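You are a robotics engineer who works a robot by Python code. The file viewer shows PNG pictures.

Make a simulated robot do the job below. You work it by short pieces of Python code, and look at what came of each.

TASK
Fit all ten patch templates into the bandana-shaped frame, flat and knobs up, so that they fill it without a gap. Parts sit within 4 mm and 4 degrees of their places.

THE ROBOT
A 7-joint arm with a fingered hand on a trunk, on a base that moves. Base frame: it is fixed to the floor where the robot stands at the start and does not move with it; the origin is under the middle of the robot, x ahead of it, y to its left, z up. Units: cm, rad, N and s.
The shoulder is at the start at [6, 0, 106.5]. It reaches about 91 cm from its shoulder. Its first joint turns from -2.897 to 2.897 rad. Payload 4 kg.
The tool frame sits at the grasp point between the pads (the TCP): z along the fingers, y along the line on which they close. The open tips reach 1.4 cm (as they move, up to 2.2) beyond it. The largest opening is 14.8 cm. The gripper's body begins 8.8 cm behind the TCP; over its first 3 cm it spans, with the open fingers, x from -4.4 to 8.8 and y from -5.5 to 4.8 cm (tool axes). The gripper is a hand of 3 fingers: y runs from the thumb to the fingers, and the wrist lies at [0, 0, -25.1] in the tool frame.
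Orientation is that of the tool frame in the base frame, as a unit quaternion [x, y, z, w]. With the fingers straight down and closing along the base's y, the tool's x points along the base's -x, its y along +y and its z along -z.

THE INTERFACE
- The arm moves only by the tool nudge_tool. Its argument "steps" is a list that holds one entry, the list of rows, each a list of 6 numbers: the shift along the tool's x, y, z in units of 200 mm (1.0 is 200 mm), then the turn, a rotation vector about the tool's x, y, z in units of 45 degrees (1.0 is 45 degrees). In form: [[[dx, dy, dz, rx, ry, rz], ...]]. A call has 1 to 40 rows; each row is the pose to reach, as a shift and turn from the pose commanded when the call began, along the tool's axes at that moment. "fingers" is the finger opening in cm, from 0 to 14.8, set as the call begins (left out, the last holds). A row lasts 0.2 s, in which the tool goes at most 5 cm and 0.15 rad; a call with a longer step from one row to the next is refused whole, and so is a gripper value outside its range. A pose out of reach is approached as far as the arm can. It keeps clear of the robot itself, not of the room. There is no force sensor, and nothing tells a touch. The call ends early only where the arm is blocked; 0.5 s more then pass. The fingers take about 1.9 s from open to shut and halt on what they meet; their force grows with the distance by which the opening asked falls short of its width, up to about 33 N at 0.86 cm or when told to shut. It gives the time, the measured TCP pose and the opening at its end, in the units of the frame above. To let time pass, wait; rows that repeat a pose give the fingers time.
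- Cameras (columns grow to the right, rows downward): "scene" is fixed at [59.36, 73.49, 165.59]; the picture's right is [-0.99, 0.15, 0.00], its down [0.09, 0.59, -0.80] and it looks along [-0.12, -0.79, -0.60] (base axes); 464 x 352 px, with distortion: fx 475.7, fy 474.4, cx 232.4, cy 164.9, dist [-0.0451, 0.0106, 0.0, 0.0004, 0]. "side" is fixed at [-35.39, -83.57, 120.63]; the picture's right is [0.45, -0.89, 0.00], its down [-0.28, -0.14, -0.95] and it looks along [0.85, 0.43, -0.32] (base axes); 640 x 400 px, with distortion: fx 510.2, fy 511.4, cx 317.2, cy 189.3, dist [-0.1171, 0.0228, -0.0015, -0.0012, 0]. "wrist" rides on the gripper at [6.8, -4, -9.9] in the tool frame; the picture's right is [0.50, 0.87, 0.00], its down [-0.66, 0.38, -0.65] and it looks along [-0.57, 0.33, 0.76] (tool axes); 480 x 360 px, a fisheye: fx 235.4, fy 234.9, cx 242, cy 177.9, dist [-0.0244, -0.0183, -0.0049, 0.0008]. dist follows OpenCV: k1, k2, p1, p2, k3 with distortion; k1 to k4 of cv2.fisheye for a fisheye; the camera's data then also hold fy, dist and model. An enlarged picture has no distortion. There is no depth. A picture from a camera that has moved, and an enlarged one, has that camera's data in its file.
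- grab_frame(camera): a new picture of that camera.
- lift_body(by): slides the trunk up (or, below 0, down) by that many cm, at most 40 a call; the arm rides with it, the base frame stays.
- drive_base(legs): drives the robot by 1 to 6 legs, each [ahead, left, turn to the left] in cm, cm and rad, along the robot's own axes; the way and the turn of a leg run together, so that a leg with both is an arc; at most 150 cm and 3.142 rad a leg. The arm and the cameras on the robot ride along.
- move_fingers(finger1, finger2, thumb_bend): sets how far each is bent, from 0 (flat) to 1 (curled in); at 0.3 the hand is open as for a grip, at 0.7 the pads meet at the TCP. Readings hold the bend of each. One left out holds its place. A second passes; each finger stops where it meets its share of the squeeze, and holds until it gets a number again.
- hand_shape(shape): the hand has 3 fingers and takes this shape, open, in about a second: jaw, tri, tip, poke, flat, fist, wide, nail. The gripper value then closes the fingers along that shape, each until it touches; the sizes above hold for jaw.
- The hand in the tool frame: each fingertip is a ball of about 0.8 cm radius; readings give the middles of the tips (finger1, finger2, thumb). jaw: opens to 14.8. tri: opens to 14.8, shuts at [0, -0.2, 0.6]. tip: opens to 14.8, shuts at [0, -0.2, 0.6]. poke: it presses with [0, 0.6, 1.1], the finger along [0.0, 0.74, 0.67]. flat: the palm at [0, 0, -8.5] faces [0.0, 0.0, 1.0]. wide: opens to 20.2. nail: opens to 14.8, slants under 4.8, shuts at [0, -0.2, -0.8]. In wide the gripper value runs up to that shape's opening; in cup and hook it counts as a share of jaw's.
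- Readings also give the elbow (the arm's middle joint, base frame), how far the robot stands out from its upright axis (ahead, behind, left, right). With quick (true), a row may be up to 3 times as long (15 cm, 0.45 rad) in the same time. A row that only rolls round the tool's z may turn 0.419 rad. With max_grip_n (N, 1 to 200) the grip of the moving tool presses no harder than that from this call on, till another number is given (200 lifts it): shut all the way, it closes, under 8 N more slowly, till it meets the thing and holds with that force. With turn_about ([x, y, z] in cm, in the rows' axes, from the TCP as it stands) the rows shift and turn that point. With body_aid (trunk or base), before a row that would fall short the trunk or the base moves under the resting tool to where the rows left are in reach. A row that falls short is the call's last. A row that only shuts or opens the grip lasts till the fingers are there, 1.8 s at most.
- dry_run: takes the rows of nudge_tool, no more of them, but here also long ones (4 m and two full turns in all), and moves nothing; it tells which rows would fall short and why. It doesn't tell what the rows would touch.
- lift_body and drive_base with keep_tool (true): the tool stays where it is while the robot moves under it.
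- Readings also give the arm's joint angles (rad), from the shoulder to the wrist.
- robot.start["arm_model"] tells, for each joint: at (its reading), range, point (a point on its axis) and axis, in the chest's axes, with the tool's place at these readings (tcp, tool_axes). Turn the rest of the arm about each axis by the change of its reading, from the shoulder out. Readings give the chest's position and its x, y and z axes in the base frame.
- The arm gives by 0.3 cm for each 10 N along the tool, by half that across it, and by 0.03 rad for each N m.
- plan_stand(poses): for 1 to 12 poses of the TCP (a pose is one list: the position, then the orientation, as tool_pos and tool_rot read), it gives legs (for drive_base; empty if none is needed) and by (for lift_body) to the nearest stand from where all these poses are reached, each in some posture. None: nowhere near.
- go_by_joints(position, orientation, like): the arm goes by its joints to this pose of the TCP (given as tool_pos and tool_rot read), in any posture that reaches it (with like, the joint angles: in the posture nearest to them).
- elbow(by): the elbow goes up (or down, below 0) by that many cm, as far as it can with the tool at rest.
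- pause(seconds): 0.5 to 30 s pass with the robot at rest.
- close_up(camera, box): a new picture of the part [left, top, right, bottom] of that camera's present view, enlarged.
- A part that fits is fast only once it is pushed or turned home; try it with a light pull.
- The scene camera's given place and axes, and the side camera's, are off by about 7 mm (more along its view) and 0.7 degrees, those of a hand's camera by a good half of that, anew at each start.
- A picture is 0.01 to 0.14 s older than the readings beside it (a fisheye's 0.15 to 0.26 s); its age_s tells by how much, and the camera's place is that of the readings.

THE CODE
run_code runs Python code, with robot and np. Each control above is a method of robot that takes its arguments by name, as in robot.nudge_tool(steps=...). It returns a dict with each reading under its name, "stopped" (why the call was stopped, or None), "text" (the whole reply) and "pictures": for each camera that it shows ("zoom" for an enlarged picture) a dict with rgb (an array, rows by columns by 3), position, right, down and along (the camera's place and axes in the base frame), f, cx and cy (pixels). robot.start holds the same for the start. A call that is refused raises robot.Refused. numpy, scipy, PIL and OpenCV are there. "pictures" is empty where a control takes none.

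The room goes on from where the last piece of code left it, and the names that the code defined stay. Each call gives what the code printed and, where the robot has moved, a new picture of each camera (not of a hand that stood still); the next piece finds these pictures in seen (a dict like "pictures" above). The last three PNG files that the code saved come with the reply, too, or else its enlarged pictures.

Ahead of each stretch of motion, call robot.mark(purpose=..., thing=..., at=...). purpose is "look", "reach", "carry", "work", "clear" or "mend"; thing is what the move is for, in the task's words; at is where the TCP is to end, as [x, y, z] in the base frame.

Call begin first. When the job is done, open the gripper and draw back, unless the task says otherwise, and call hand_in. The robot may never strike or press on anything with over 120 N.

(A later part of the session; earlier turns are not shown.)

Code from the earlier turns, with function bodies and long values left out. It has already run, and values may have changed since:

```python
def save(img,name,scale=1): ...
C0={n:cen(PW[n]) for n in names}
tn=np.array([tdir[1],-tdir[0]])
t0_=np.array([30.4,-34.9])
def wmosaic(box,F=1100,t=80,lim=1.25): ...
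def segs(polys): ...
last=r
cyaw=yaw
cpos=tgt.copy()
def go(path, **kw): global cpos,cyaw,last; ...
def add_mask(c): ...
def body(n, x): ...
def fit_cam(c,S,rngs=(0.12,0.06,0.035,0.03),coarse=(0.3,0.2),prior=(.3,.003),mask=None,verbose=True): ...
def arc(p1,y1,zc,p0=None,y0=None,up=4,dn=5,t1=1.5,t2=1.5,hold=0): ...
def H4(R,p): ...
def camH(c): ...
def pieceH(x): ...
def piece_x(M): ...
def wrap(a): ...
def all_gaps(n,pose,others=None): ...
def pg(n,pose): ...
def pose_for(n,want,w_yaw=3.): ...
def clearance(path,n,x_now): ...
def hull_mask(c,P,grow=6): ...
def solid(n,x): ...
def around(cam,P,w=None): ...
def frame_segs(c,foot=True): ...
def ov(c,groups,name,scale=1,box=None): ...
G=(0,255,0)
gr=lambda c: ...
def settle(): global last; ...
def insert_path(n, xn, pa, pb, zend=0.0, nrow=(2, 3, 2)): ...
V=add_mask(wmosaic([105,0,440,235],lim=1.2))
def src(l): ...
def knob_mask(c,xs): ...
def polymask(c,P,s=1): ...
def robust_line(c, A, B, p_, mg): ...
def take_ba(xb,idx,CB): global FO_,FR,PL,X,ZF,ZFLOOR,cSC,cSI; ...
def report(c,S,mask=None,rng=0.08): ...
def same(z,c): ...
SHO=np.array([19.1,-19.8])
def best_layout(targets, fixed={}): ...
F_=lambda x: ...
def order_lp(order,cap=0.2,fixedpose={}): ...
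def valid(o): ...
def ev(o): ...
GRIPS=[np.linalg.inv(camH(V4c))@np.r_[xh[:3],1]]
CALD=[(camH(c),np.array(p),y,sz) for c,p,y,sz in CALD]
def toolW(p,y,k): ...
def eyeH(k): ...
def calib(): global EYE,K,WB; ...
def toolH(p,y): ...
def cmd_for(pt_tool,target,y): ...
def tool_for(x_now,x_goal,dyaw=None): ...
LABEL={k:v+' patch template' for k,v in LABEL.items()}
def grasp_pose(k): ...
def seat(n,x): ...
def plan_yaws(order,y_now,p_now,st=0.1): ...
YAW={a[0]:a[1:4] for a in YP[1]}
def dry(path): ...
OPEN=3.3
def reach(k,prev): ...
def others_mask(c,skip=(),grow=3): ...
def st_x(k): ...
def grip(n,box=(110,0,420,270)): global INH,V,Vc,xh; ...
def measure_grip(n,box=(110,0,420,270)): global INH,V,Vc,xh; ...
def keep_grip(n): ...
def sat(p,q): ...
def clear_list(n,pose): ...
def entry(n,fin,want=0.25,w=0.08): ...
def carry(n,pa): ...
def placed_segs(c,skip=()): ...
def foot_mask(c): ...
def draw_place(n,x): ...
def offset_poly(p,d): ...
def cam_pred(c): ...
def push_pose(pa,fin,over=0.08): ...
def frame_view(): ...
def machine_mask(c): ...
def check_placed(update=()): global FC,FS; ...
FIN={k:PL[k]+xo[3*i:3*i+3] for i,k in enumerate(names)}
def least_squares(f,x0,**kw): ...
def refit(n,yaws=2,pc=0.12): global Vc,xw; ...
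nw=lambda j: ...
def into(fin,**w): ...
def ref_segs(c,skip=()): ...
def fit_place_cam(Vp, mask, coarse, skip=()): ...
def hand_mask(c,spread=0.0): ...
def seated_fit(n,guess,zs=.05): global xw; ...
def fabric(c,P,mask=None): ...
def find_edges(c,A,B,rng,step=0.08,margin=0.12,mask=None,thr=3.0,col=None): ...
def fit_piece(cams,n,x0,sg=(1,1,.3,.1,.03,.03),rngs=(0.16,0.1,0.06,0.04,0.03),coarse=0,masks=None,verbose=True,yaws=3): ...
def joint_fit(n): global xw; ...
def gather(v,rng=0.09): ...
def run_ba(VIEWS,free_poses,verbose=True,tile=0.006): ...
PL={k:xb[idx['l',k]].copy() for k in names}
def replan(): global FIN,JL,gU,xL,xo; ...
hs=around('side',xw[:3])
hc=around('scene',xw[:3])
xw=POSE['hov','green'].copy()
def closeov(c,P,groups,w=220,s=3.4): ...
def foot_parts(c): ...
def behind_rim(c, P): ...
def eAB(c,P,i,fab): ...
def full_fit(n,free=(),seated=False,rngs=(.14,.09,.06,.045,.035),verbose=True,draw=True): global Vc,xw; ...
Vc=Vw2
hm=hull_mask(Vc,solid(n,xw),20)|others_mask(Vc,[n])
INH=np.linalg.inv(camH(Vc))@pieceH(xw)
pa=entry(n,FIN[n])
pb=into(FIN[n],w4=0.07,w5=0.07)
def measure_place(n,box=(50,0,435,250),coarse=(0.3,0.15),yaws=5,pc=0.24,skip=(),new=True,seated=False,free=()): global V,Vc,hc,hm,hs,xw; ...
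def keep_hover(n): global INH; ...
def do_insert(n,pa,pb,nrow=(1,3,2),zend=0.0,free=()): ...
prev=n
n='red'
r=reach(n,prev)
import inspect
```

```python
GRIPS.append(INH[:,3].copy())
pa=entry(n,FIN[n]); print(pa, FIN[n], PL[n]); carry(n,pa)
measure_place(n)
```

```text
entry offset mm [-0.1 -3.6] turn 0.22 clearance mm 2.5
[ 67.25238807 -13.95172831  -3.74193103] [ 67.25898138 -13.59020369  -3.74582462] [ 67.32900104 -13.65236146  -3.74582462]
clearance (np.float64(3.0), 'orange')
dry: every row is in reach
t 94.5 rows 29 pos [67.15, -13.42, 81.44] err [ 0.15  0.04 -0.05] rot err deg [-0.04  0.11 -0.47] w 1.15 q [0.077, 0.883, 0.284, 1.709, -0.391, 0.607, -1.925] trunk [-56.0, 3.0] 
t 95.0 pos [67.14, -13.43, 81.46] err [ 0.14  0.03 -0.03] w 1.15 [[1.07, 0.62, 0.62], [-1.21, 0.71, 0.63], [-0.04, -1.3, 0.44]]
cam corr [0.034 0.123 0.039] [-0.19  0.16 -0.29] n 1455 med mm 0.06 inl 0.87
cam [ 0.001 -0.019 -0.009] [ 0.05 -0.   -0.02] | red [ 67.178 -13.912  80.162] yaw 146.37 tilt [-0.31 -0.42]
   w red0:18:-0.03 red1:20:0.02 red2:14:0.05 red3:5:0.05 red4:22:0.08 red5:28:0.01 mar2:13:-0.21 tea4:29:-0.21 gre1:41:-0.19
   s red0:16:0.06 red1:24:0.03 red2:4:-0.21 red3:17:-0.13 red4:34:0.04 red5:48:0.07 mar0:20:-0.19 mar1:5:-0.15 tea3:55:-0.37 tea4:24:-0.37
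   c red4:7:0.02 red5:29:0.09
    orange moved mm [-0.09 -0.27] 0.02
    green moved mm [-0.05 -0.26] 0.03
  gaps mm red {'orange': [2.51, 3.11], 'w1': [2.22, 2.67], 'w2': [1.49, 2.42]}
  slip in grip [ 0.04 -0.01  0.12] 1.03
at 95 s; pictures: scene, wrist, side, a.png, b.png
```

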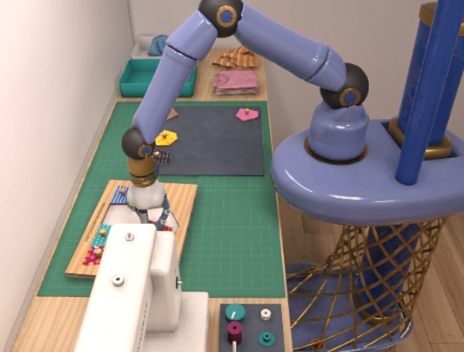

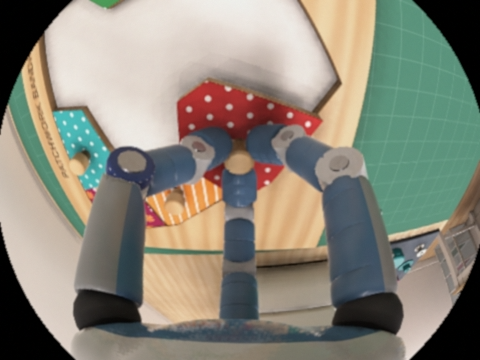

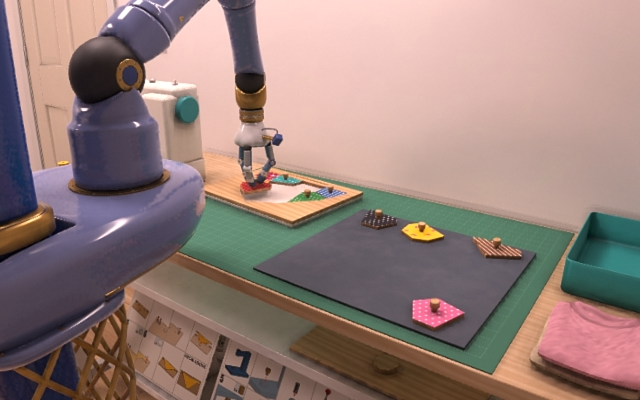

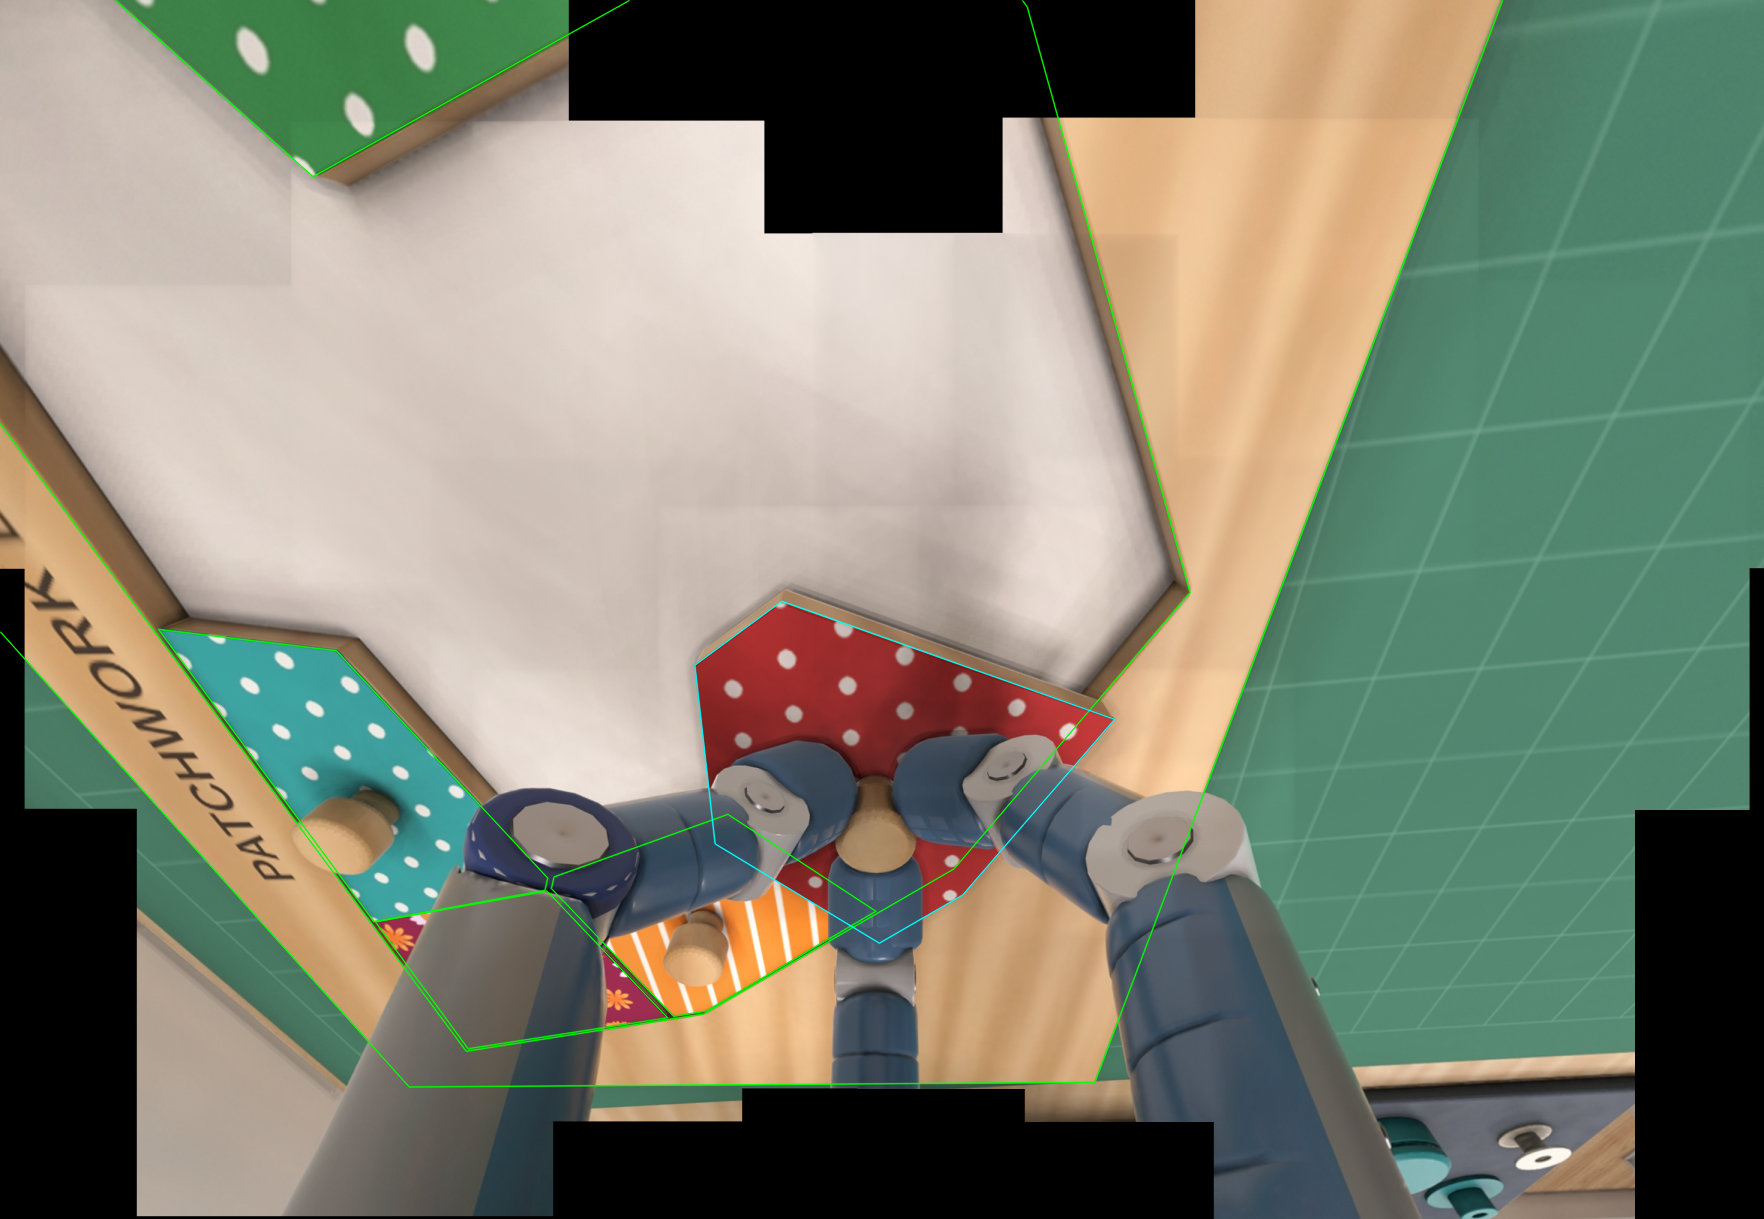

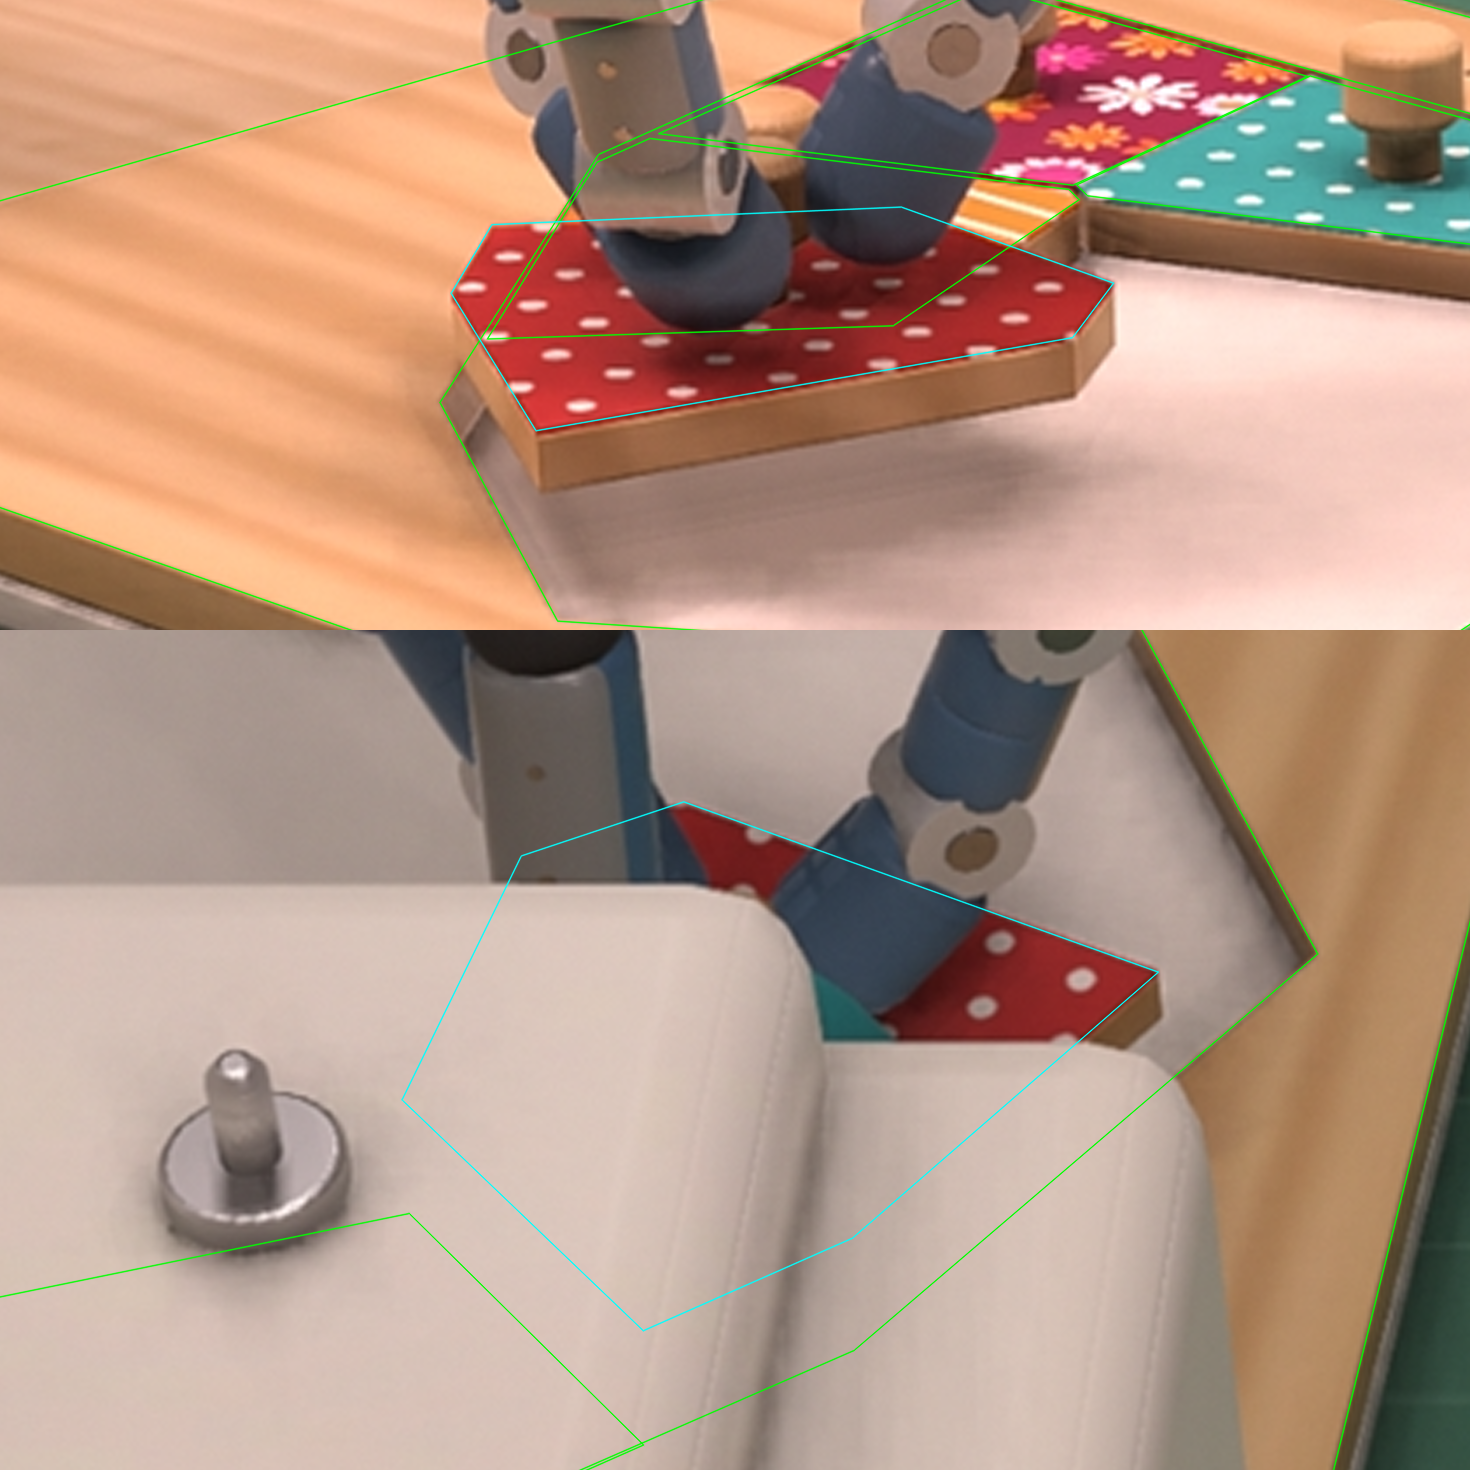

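```python
keep_hover(n); pb=into(FIN[n],w1=0.07,w2=0.07); print(pb, pg(n,FIN[n]))
do_insert(n,pa,pb,(2,3,2),zend=0.0,free=())
```

```text
calib [ 1.708e-01 -4.465e-01  3.285e-01 -3.000e-04 -1.400e-03 -2.000e-03
  0.000e+00 -1.990e-02  1.039e-01  1.000e-04 -3.000e-04  8.000e-04
 -1.500e-03] last res [0.028 0.085 0.024]
  gaps mm red {'orange': [0.4, 0.13], 'w1': [0.08, 0.07], 'w2': [0.03, 0.02]}
[ 67.21928347 -13.53108326  -3.74582462] None
t 96.7 rows 7 pos [66.97, -13.12, 79.89] err [-0.07 -0.05  0.01] rot err deg [0.   0.   0.16] w 1.15 q [0.061, 0.918, 0.271, 1.698, -0.4, 0.581, -1.904] trunk [-56.0, 3.0] 
t 97.2 pos [66.96, -13.12, 79.9] err [-0.08 -0.05  0.02] w 1.15 [[1.06, 0.71, 0.62], [-1.3, 0.6, 0.64], [-0.04, -1.3, 0.44]]
cam corr [ 0.036 -0.054  0.081] [-0.15  0.14  0.22] n 1206 med mm 0.051 inl 0.94
cam [-0.007  0.001 -0.006] [-0.01 -0.03  0.  ] | red [ 67.163 -13.659  78.642] yaw 146.08 tilt [-0.16 -0.08]
   w red0:18:0.06 red1:20:0.01 red2:14:-0.08 red5:36:-0.09 ora2:12:-0.17 ora5:15:-0.17
   s red0:17:-0.04 red1:27:0.23 red2:4:-0.24 red3:19:0.18 red5:48:0.21 mar0:21:-0.25 tea3:55:-0.45 tea4:24:-0.43
   c 
  gaps mm red {'orange': [1.36, 1.69], 'w1': [-0.02, 0.29], 'w2': [-0.34, 0.31]}
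  slip in grip [-0.   -0.    0.03] 0.2
commanded [ 0.041  0.382 -1.607] camera moved [-0.082  0.281 -1.557] patch moved [-0.015  0.254 -1.52 ]
at 97 s; pictures: scene, wrist, side, a.png, b.png
```

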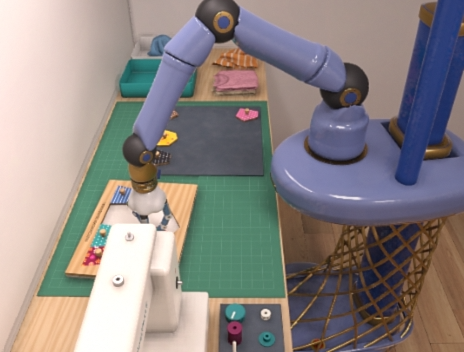

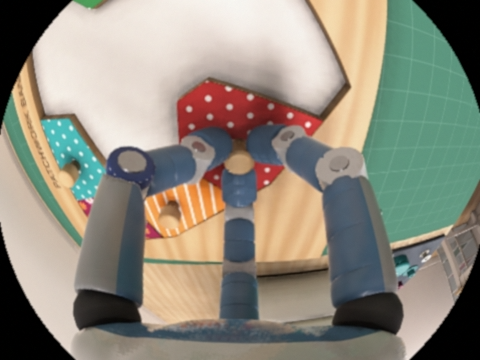

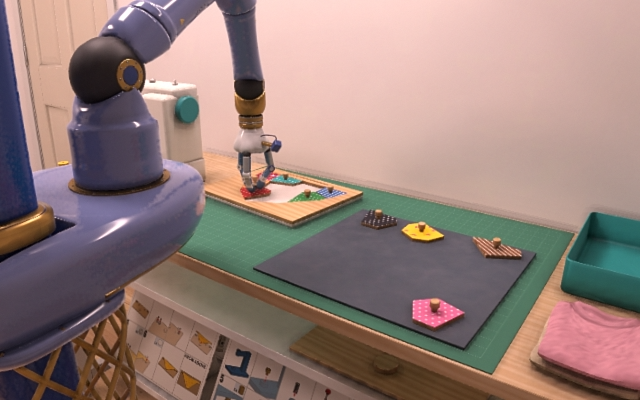

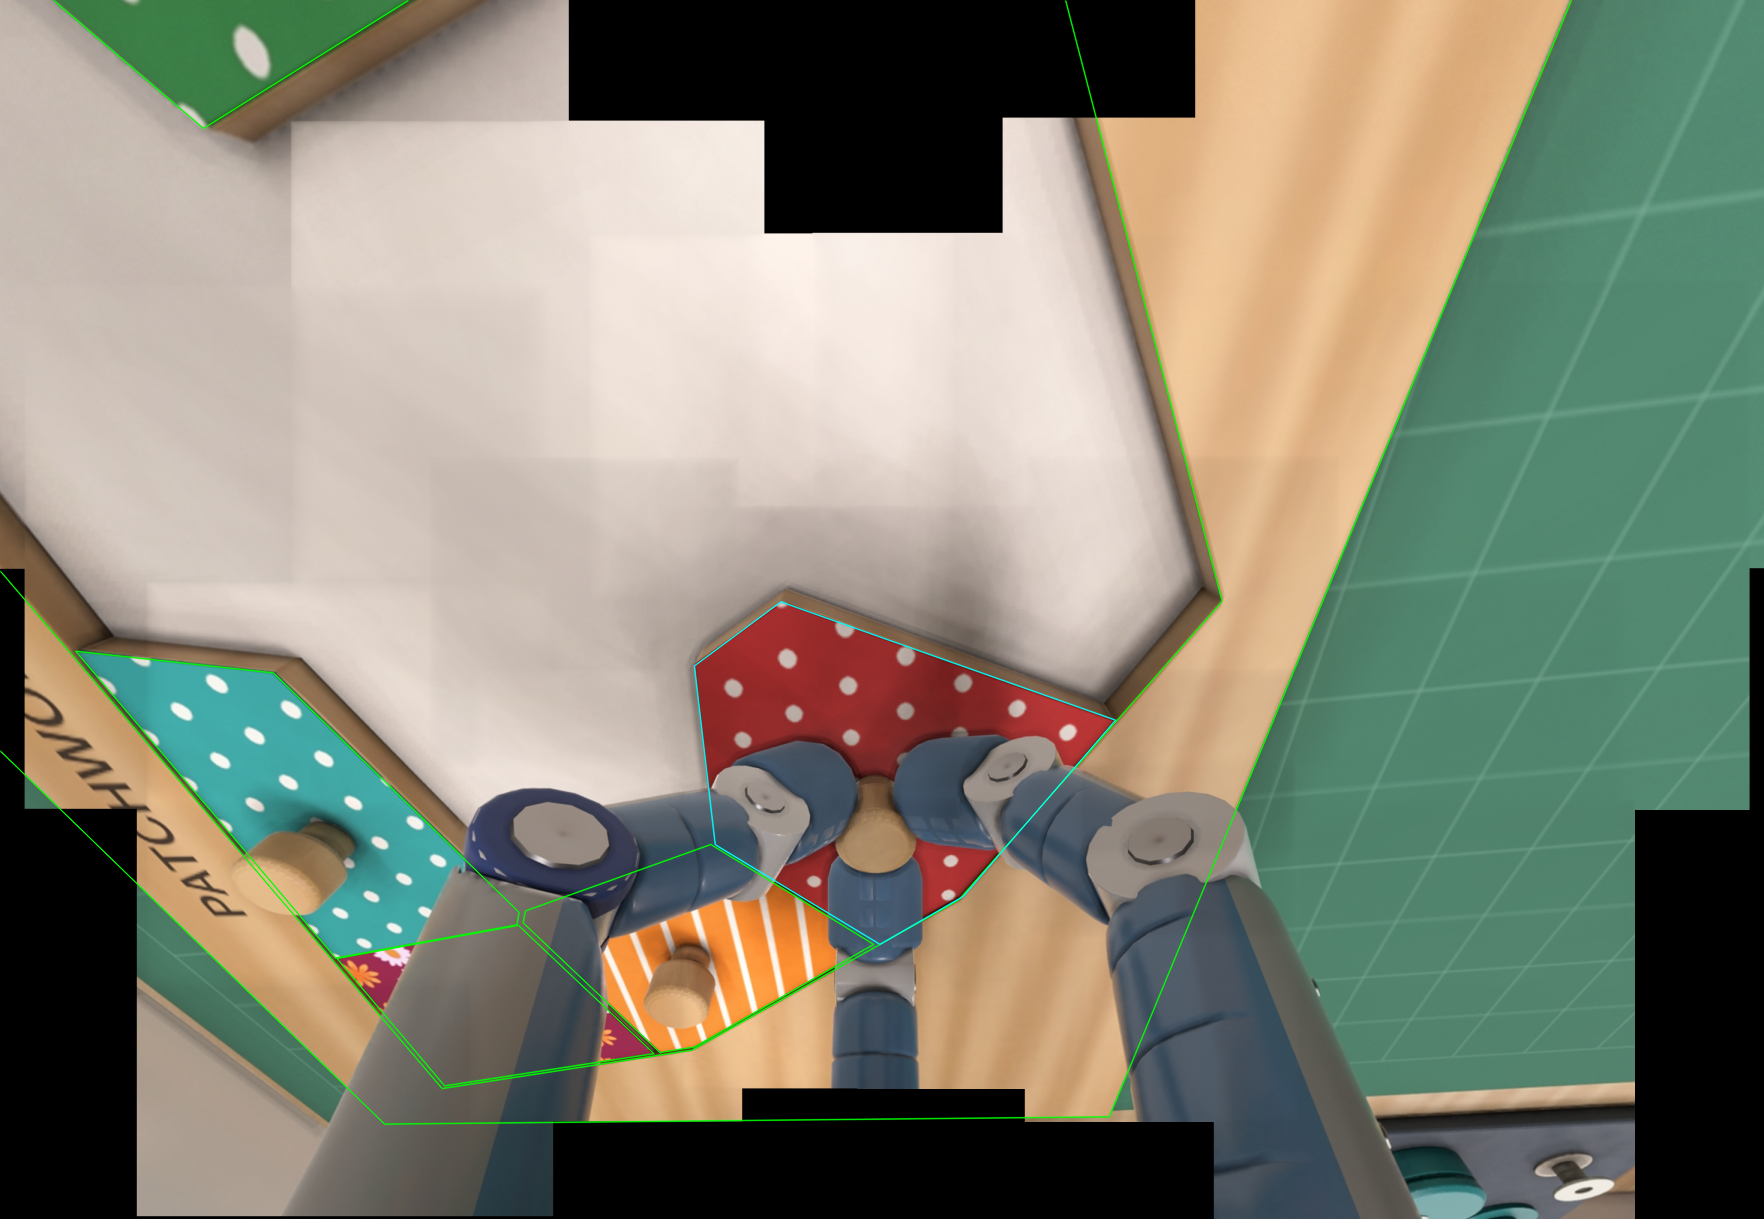

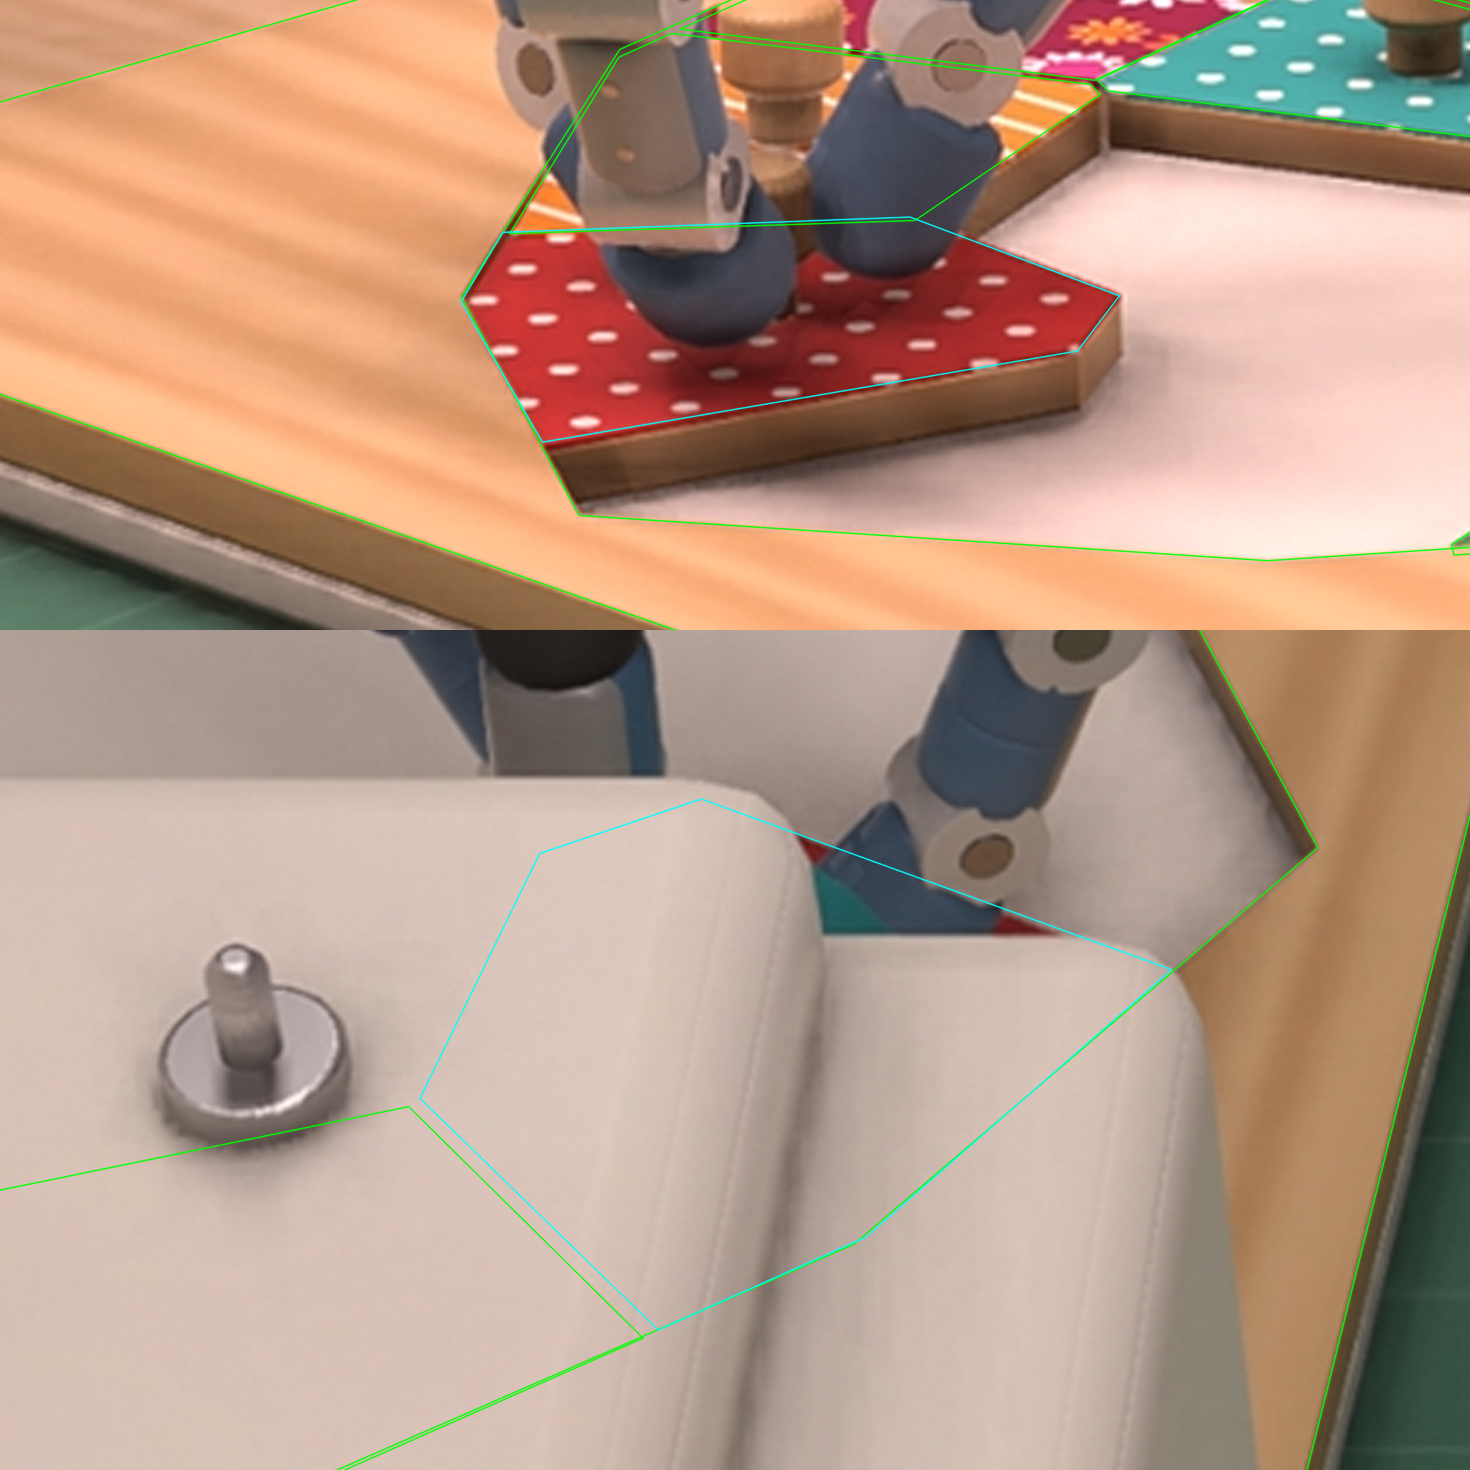

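```python
seat(n,xw); replan()
base=np.array(last['chest position'][:2]); D=np.array([-1.5,-10.])
print('edge dist',(base-t0_)@tn,(base+D-t0_)@tn,tn)
SHO_old=SHO.copy(); SHO=SHO_old+D
for k in ('brown','black','yellow','pink'): print(k,np.linalg.norm(C0[k]-SHO).round(1),np.linalg.norm(PL[k][:2]-SHO).round(1),YAW[k])
print(plan_yaws(['brown','black','yellow','pink'],cyaw,cpos[:2],0.05))
p1,y1=grasp_pose('brown'); ph=p1+np.r_[-D,5.0]
path=arc(ph,y1,ph[2]+0.3,hold=1,t1=2.0,t2=0.01,dn=4); print(len(path),ph,dry(path))
for p,y in path: print(p.round(1),round(y,2))
```

```text
{'black': ([-2.1, -0.6], 2.5), 'yellow': ([0.5, -1.9], 1.6), 'brown': ([-1.1, 0.3], 2.5), 'orange': ([-1.1, 0.5], 2.5), 'red': ([-0.7, 0.6], 2.5), 'maroon': ([1.2, 0.9], 2.5), 'pink': ([-2.0, -1.3], 1.8), 'teal': ([1.3, 1.4], 2.5), 'blue': ([0.6, -1.4], 2.5), 'green': ([-1.2, -0.0], 2.5)}
   maroon now [0.5 0.7] 0.01
   orange now [-0.8  0.4] 0.33
   teal now [0.9 1. ] 0.04
   blue now [ 0.7 -1.6] -0.08
   green now [-1.4  0. ] -0.05
   red now [-1.7 -0.1] 0.7
edge dist -19.506654688040236 -19.386054563149507 [ 0.98709682 -0.16012454]
brown 62.4 47.4 (0.15, -2.53, -2.38)
black 51.0 52.4 (-3.05, 3.06, 0.01)
yellow 53.4 59.3 (-0.65, 0.46, -0.19)
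pink 42.4 57.9 (-0.85, 2.16, 1.31)
(np.float64(155.15666479379465), [('brown', 0.15, -2.53, -2.38, 74), ('black', -3.0, 3.06, 0.06, -146), ('yellow', -0.55, 0.46, -0.09, -155), ('pink', -0.7, 2.16, 1.46, -66)])
dry: every row is in reach
19 [ 62.40681337 -64.18391225  84.70948761] True
[ 67.  -13.1  79.9] 0.78
[ 67.  -13.1  80.7] 0.78
[ 67.  -13.1  82.4] 0.78
[ 67.  -13.2  84.2] 0.77
[ 66.9 -14.3  85. ] 0.76
[ 66.7 -16.7  85. ] 0.73
[ 66.4 -20.5  85. ] 0.69
[ 66. -25.  85.] 0.63
[ 65.5 -29.5  85. ] 0.58
[ 65.1 -34.1  85. ] 0.52
[ 64.7 -38.7  85. ] 0.46
[ 64.3 -43.2  85. ] 0.41
[ 63.9 -47.8  85. ] 0.35
[ 63.5 -52.4  85. ] 0.3
[ 63.1 -56.8  85. ] 0.24
[ 62.7 -60.6  85. ] 0.19
[ 62.5 -63.   84.9] 0.16
[ 62.4 -64.   84.8] 0.15
[ 62.4 -64.2  84.7] 0.15
at 97 s; pictures: scene, wrist, side
```

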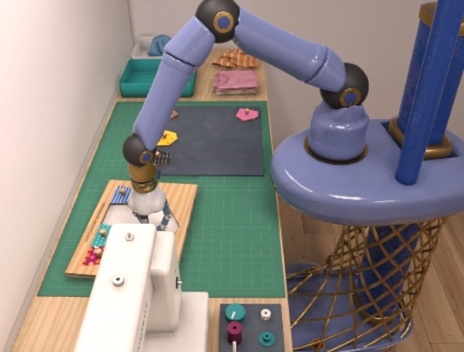

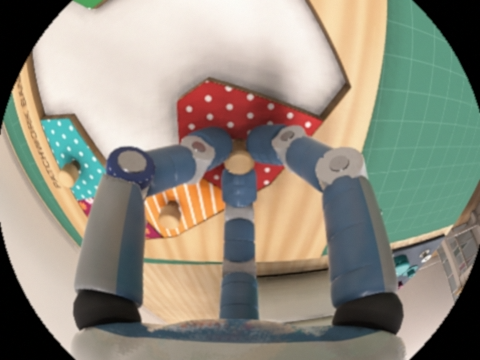

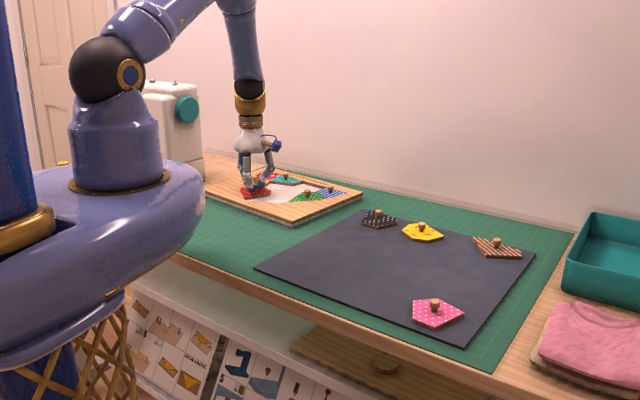

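```python
robot.mark(purpose='clear',thing=LABEL['red'],at=cpos.round(1).tolist())
go(path[:1],fingers=OPEN)
robot.mark(purpose='reach',thing=LABEL['brown'],at=p1.round(1).tolist())
r=go(path[1:])
print(r['chest position'],r['chest axes'],r['robot x, y, heading'])
check_placed()
```

```text
t 98.5 rows 1 pos [66.94, -13.11, 79.89] err [-0.1  -0.04  0.01] rot err deg [0.   0.   0.16] w 3.21 q [0.061, 0.918, 0.271, 1.7, -0.4, 0.581, -1.904] trunk [-56.0, 3.0] 
t 102.6 rows 18 pos [62.36, -64.15, 84.71] err [-0.05  0.03  0.  ] rot err deg [0.34 0.03 0.12] w 3.27 q [0.885, 1.161, 0.195, 0.941, -0.202, 1.059, -2.428] trunk [-56.0, 3.0] 
[13.01, -19.97, 112.46] [[1.0, 0.0, -0.0002], [0.0, 1.0, 0.0002], [0.0002, -0.0002, 1.0]] [13.28, -19.67, 0.002]
maroon xyz [80.235 -9.169 78.555] yaw 77.37 tilt [ 0. -0.] e0:26:-0.02 e1:12:-0.00 e2:19:0.01 e3:19:0.54 | e0:20:-0.29 e1:20:0.02 e2:20:-0.17
    moved mm [-0.22 -0.19] -0.39
orange xyz [73.443 -9.961 78.555] yaw -46.41 tilt [-0. -0.] e0:6:0.05 e1:45:-0.02 e2:17:0.06 e3:31:-0.07 e5:25:-0.03 | 
    moved mm [-0.   -0.28] 0.03
teal xyz [ 79.652 -15.793  78.552] yaw 170.1 tilt [ 0. -0.] e0:62:-0.15 e1:47:-0.07 e3:70:0.10 e4:30:0.05 | e0:58:0.20 e1:32:0.10 e4:21:0.01
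    moved mm [0.62 0.19] -0.13
blue xyz [ 75.178 -31.513  78.556] yaw 145.96 tilt [-0. -0.] e0:20:0.10 e1:29:0.08 e2:38:0.03 | e1:32:0.33 e2:43:0.02 e3:46:0.14
    moved mm [-0.58 -0.2 ] 0.08
green xyz [ 69.46  -27.895  78.554] yaw -77.15 tilt [-0.01  0.  ] e0:11:0.06 e1:77:-0.02 e5:59:-0.05 | e0:31:0.42 e1:76:0.10 e3:86:0.05 e4:24:0.58 e5:62:0.07
    moved mm [-0.39 -0.07] -0.14
red xyz [ 67.209 -13.648  78.555] yaw 146.1 tilt [0.01 0.  ] e0:20:0.57 e1:50:-0.16 e2:31:0.32 e3:23:0.64 e4:41:-0.20 e5:57:-0.00 | 
    moved mm [0.46 0.11] 0.02
at 103 s; pictures: scene, wrist, side, b.png, c.png
```

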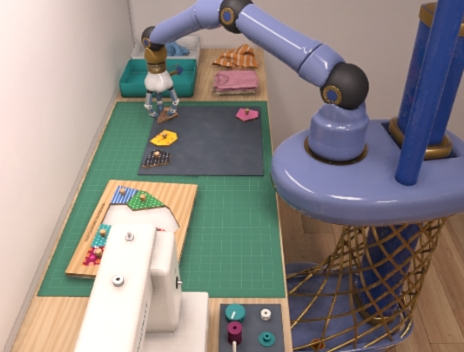

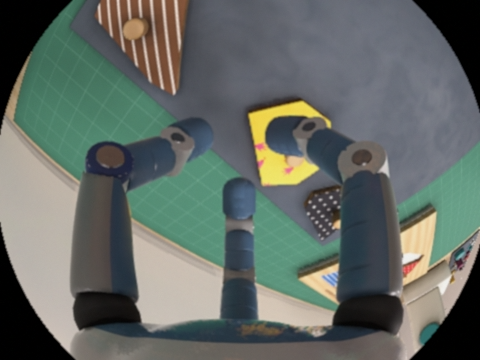

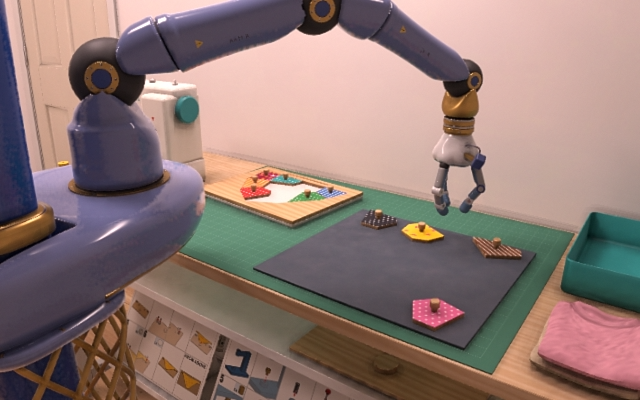

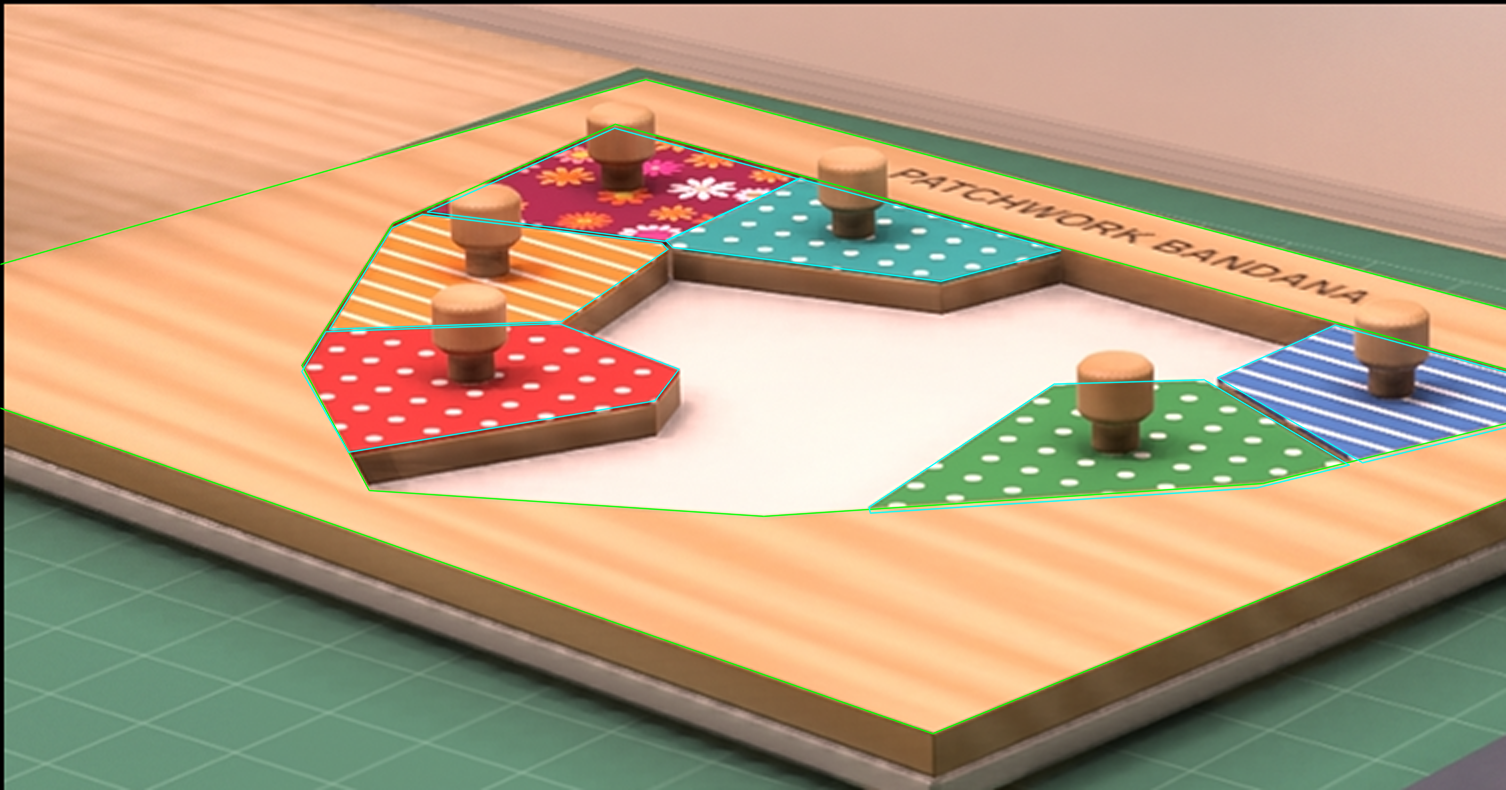

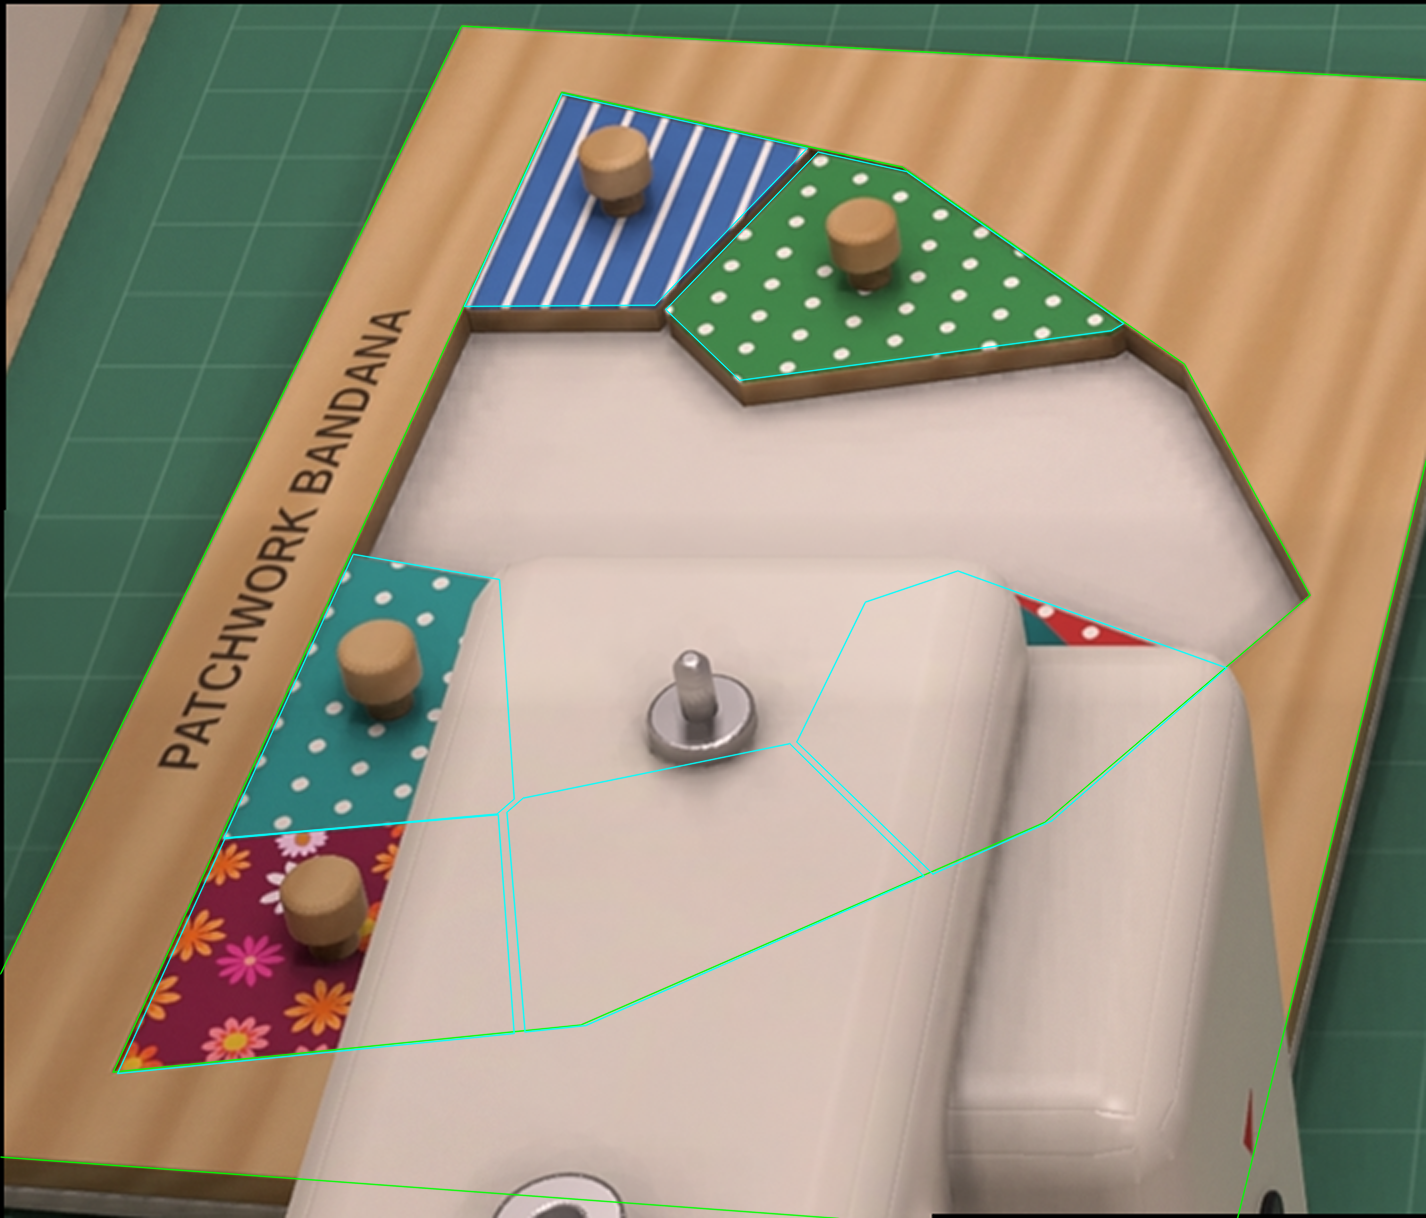

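```python
r0=last
robot.mark(purpose='reach',thing=LABEL['brown'],at=p1.round(1).tolist())
r=robot.drive_base(legs=[[-1.5,-10.0,0.0]])
print(r['text']); print(r['stopped']); last=r; r1=r
```

```text
t: 104.1
tool_pos: [60.94, -74.34, 84.79]
tool_rot: [-0.076, 0.997, 0.003, 0.0]
width: 3.27
shape: jaw
bend: [0.61, 0.61, 0.61]
fingertips: [[2.17, 1.23, 0.6], [-2.16, 1.19, 0.63], [-0.07, -2.41, 0.56]]
joint angles: [0.885, 1.161, 0.195, 0.941, -0.204, 1.058, -2.426]
elbow: [38.57, -54.41, 122.73]
trunk travel left (down, up): [-56.0, 3.0]
robot x, y, heading: [11.71, -29.98, 0.003]
stands out: [55.0, 34.9, 32.6, 51.5]
chest position: [11.6, -29.95, 112.42]
chest axes: [[1.0, -0.0001, 0.0], [0.0001, 1.0, 0.0005], [0.0, -0.0005, 1.0]]
None
at 104 s; pictures: scene, wrist, side
```

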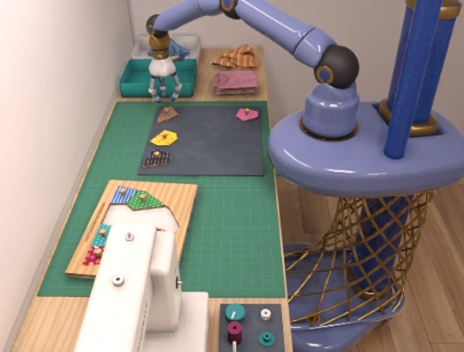

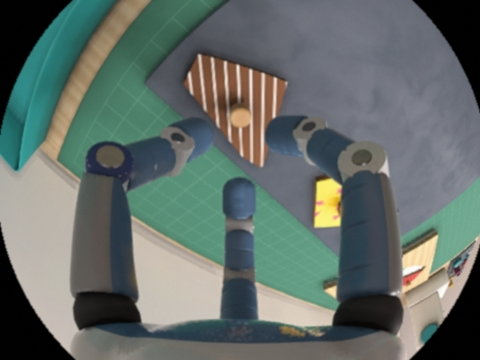

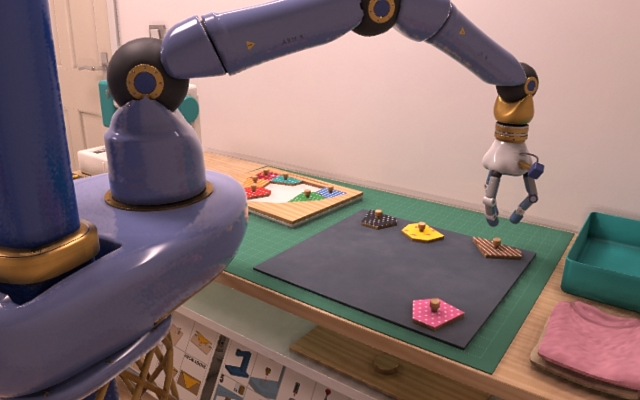

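```python
g=robot.grab_frame(camera='wrist'); print(g['text'])
dT=np.array(g['tool_pos'] if 'tool_pos' in g else r1['tool_pos'])-np.array(r0['tool_pos']); print(dT)
cpos_before=cpos.copy()
cpos=cpos_before+np.r_[-1.43,-10.1,0]
n='brown'
V=add_mask(wmosaic((60,0,420,290),lim=1.1)); Vp=cam_pred(V)
S=segs([body(k,st_x(k)) for k in ('brown','yellow')])
Vc,x=fit_cam(Vp,S+frame_segs(Vp),coarse=(0.35,0.2),mask=others_mask(Vp,[]),prior=(.3,.002))
print(x, Vp['position'], Vc['position'], V['position'])
_=ov(Vc,[(segs([body(k,st_x(k)) for k in ('brown','yellow','black','pink')]),G)],'a.png',0.6)
```

```text
taken
[ -1.42 -10.19   0.08]
cam corr [0.029 0.066 0.02 ] [0.19 0.11 0.21] n 716 med mm 0.041 inl 0.93
[0.02862442 0.06617145 0.02042811 0.00331474 0.00197107 0.00368303] [ 55.202486   -79.17825039  95.07646842] [ 55.23111043 -79.11207894  95.09689653] [ 54.74 -79.24  94.5 ]
at 104 s; pictures: a.png
```

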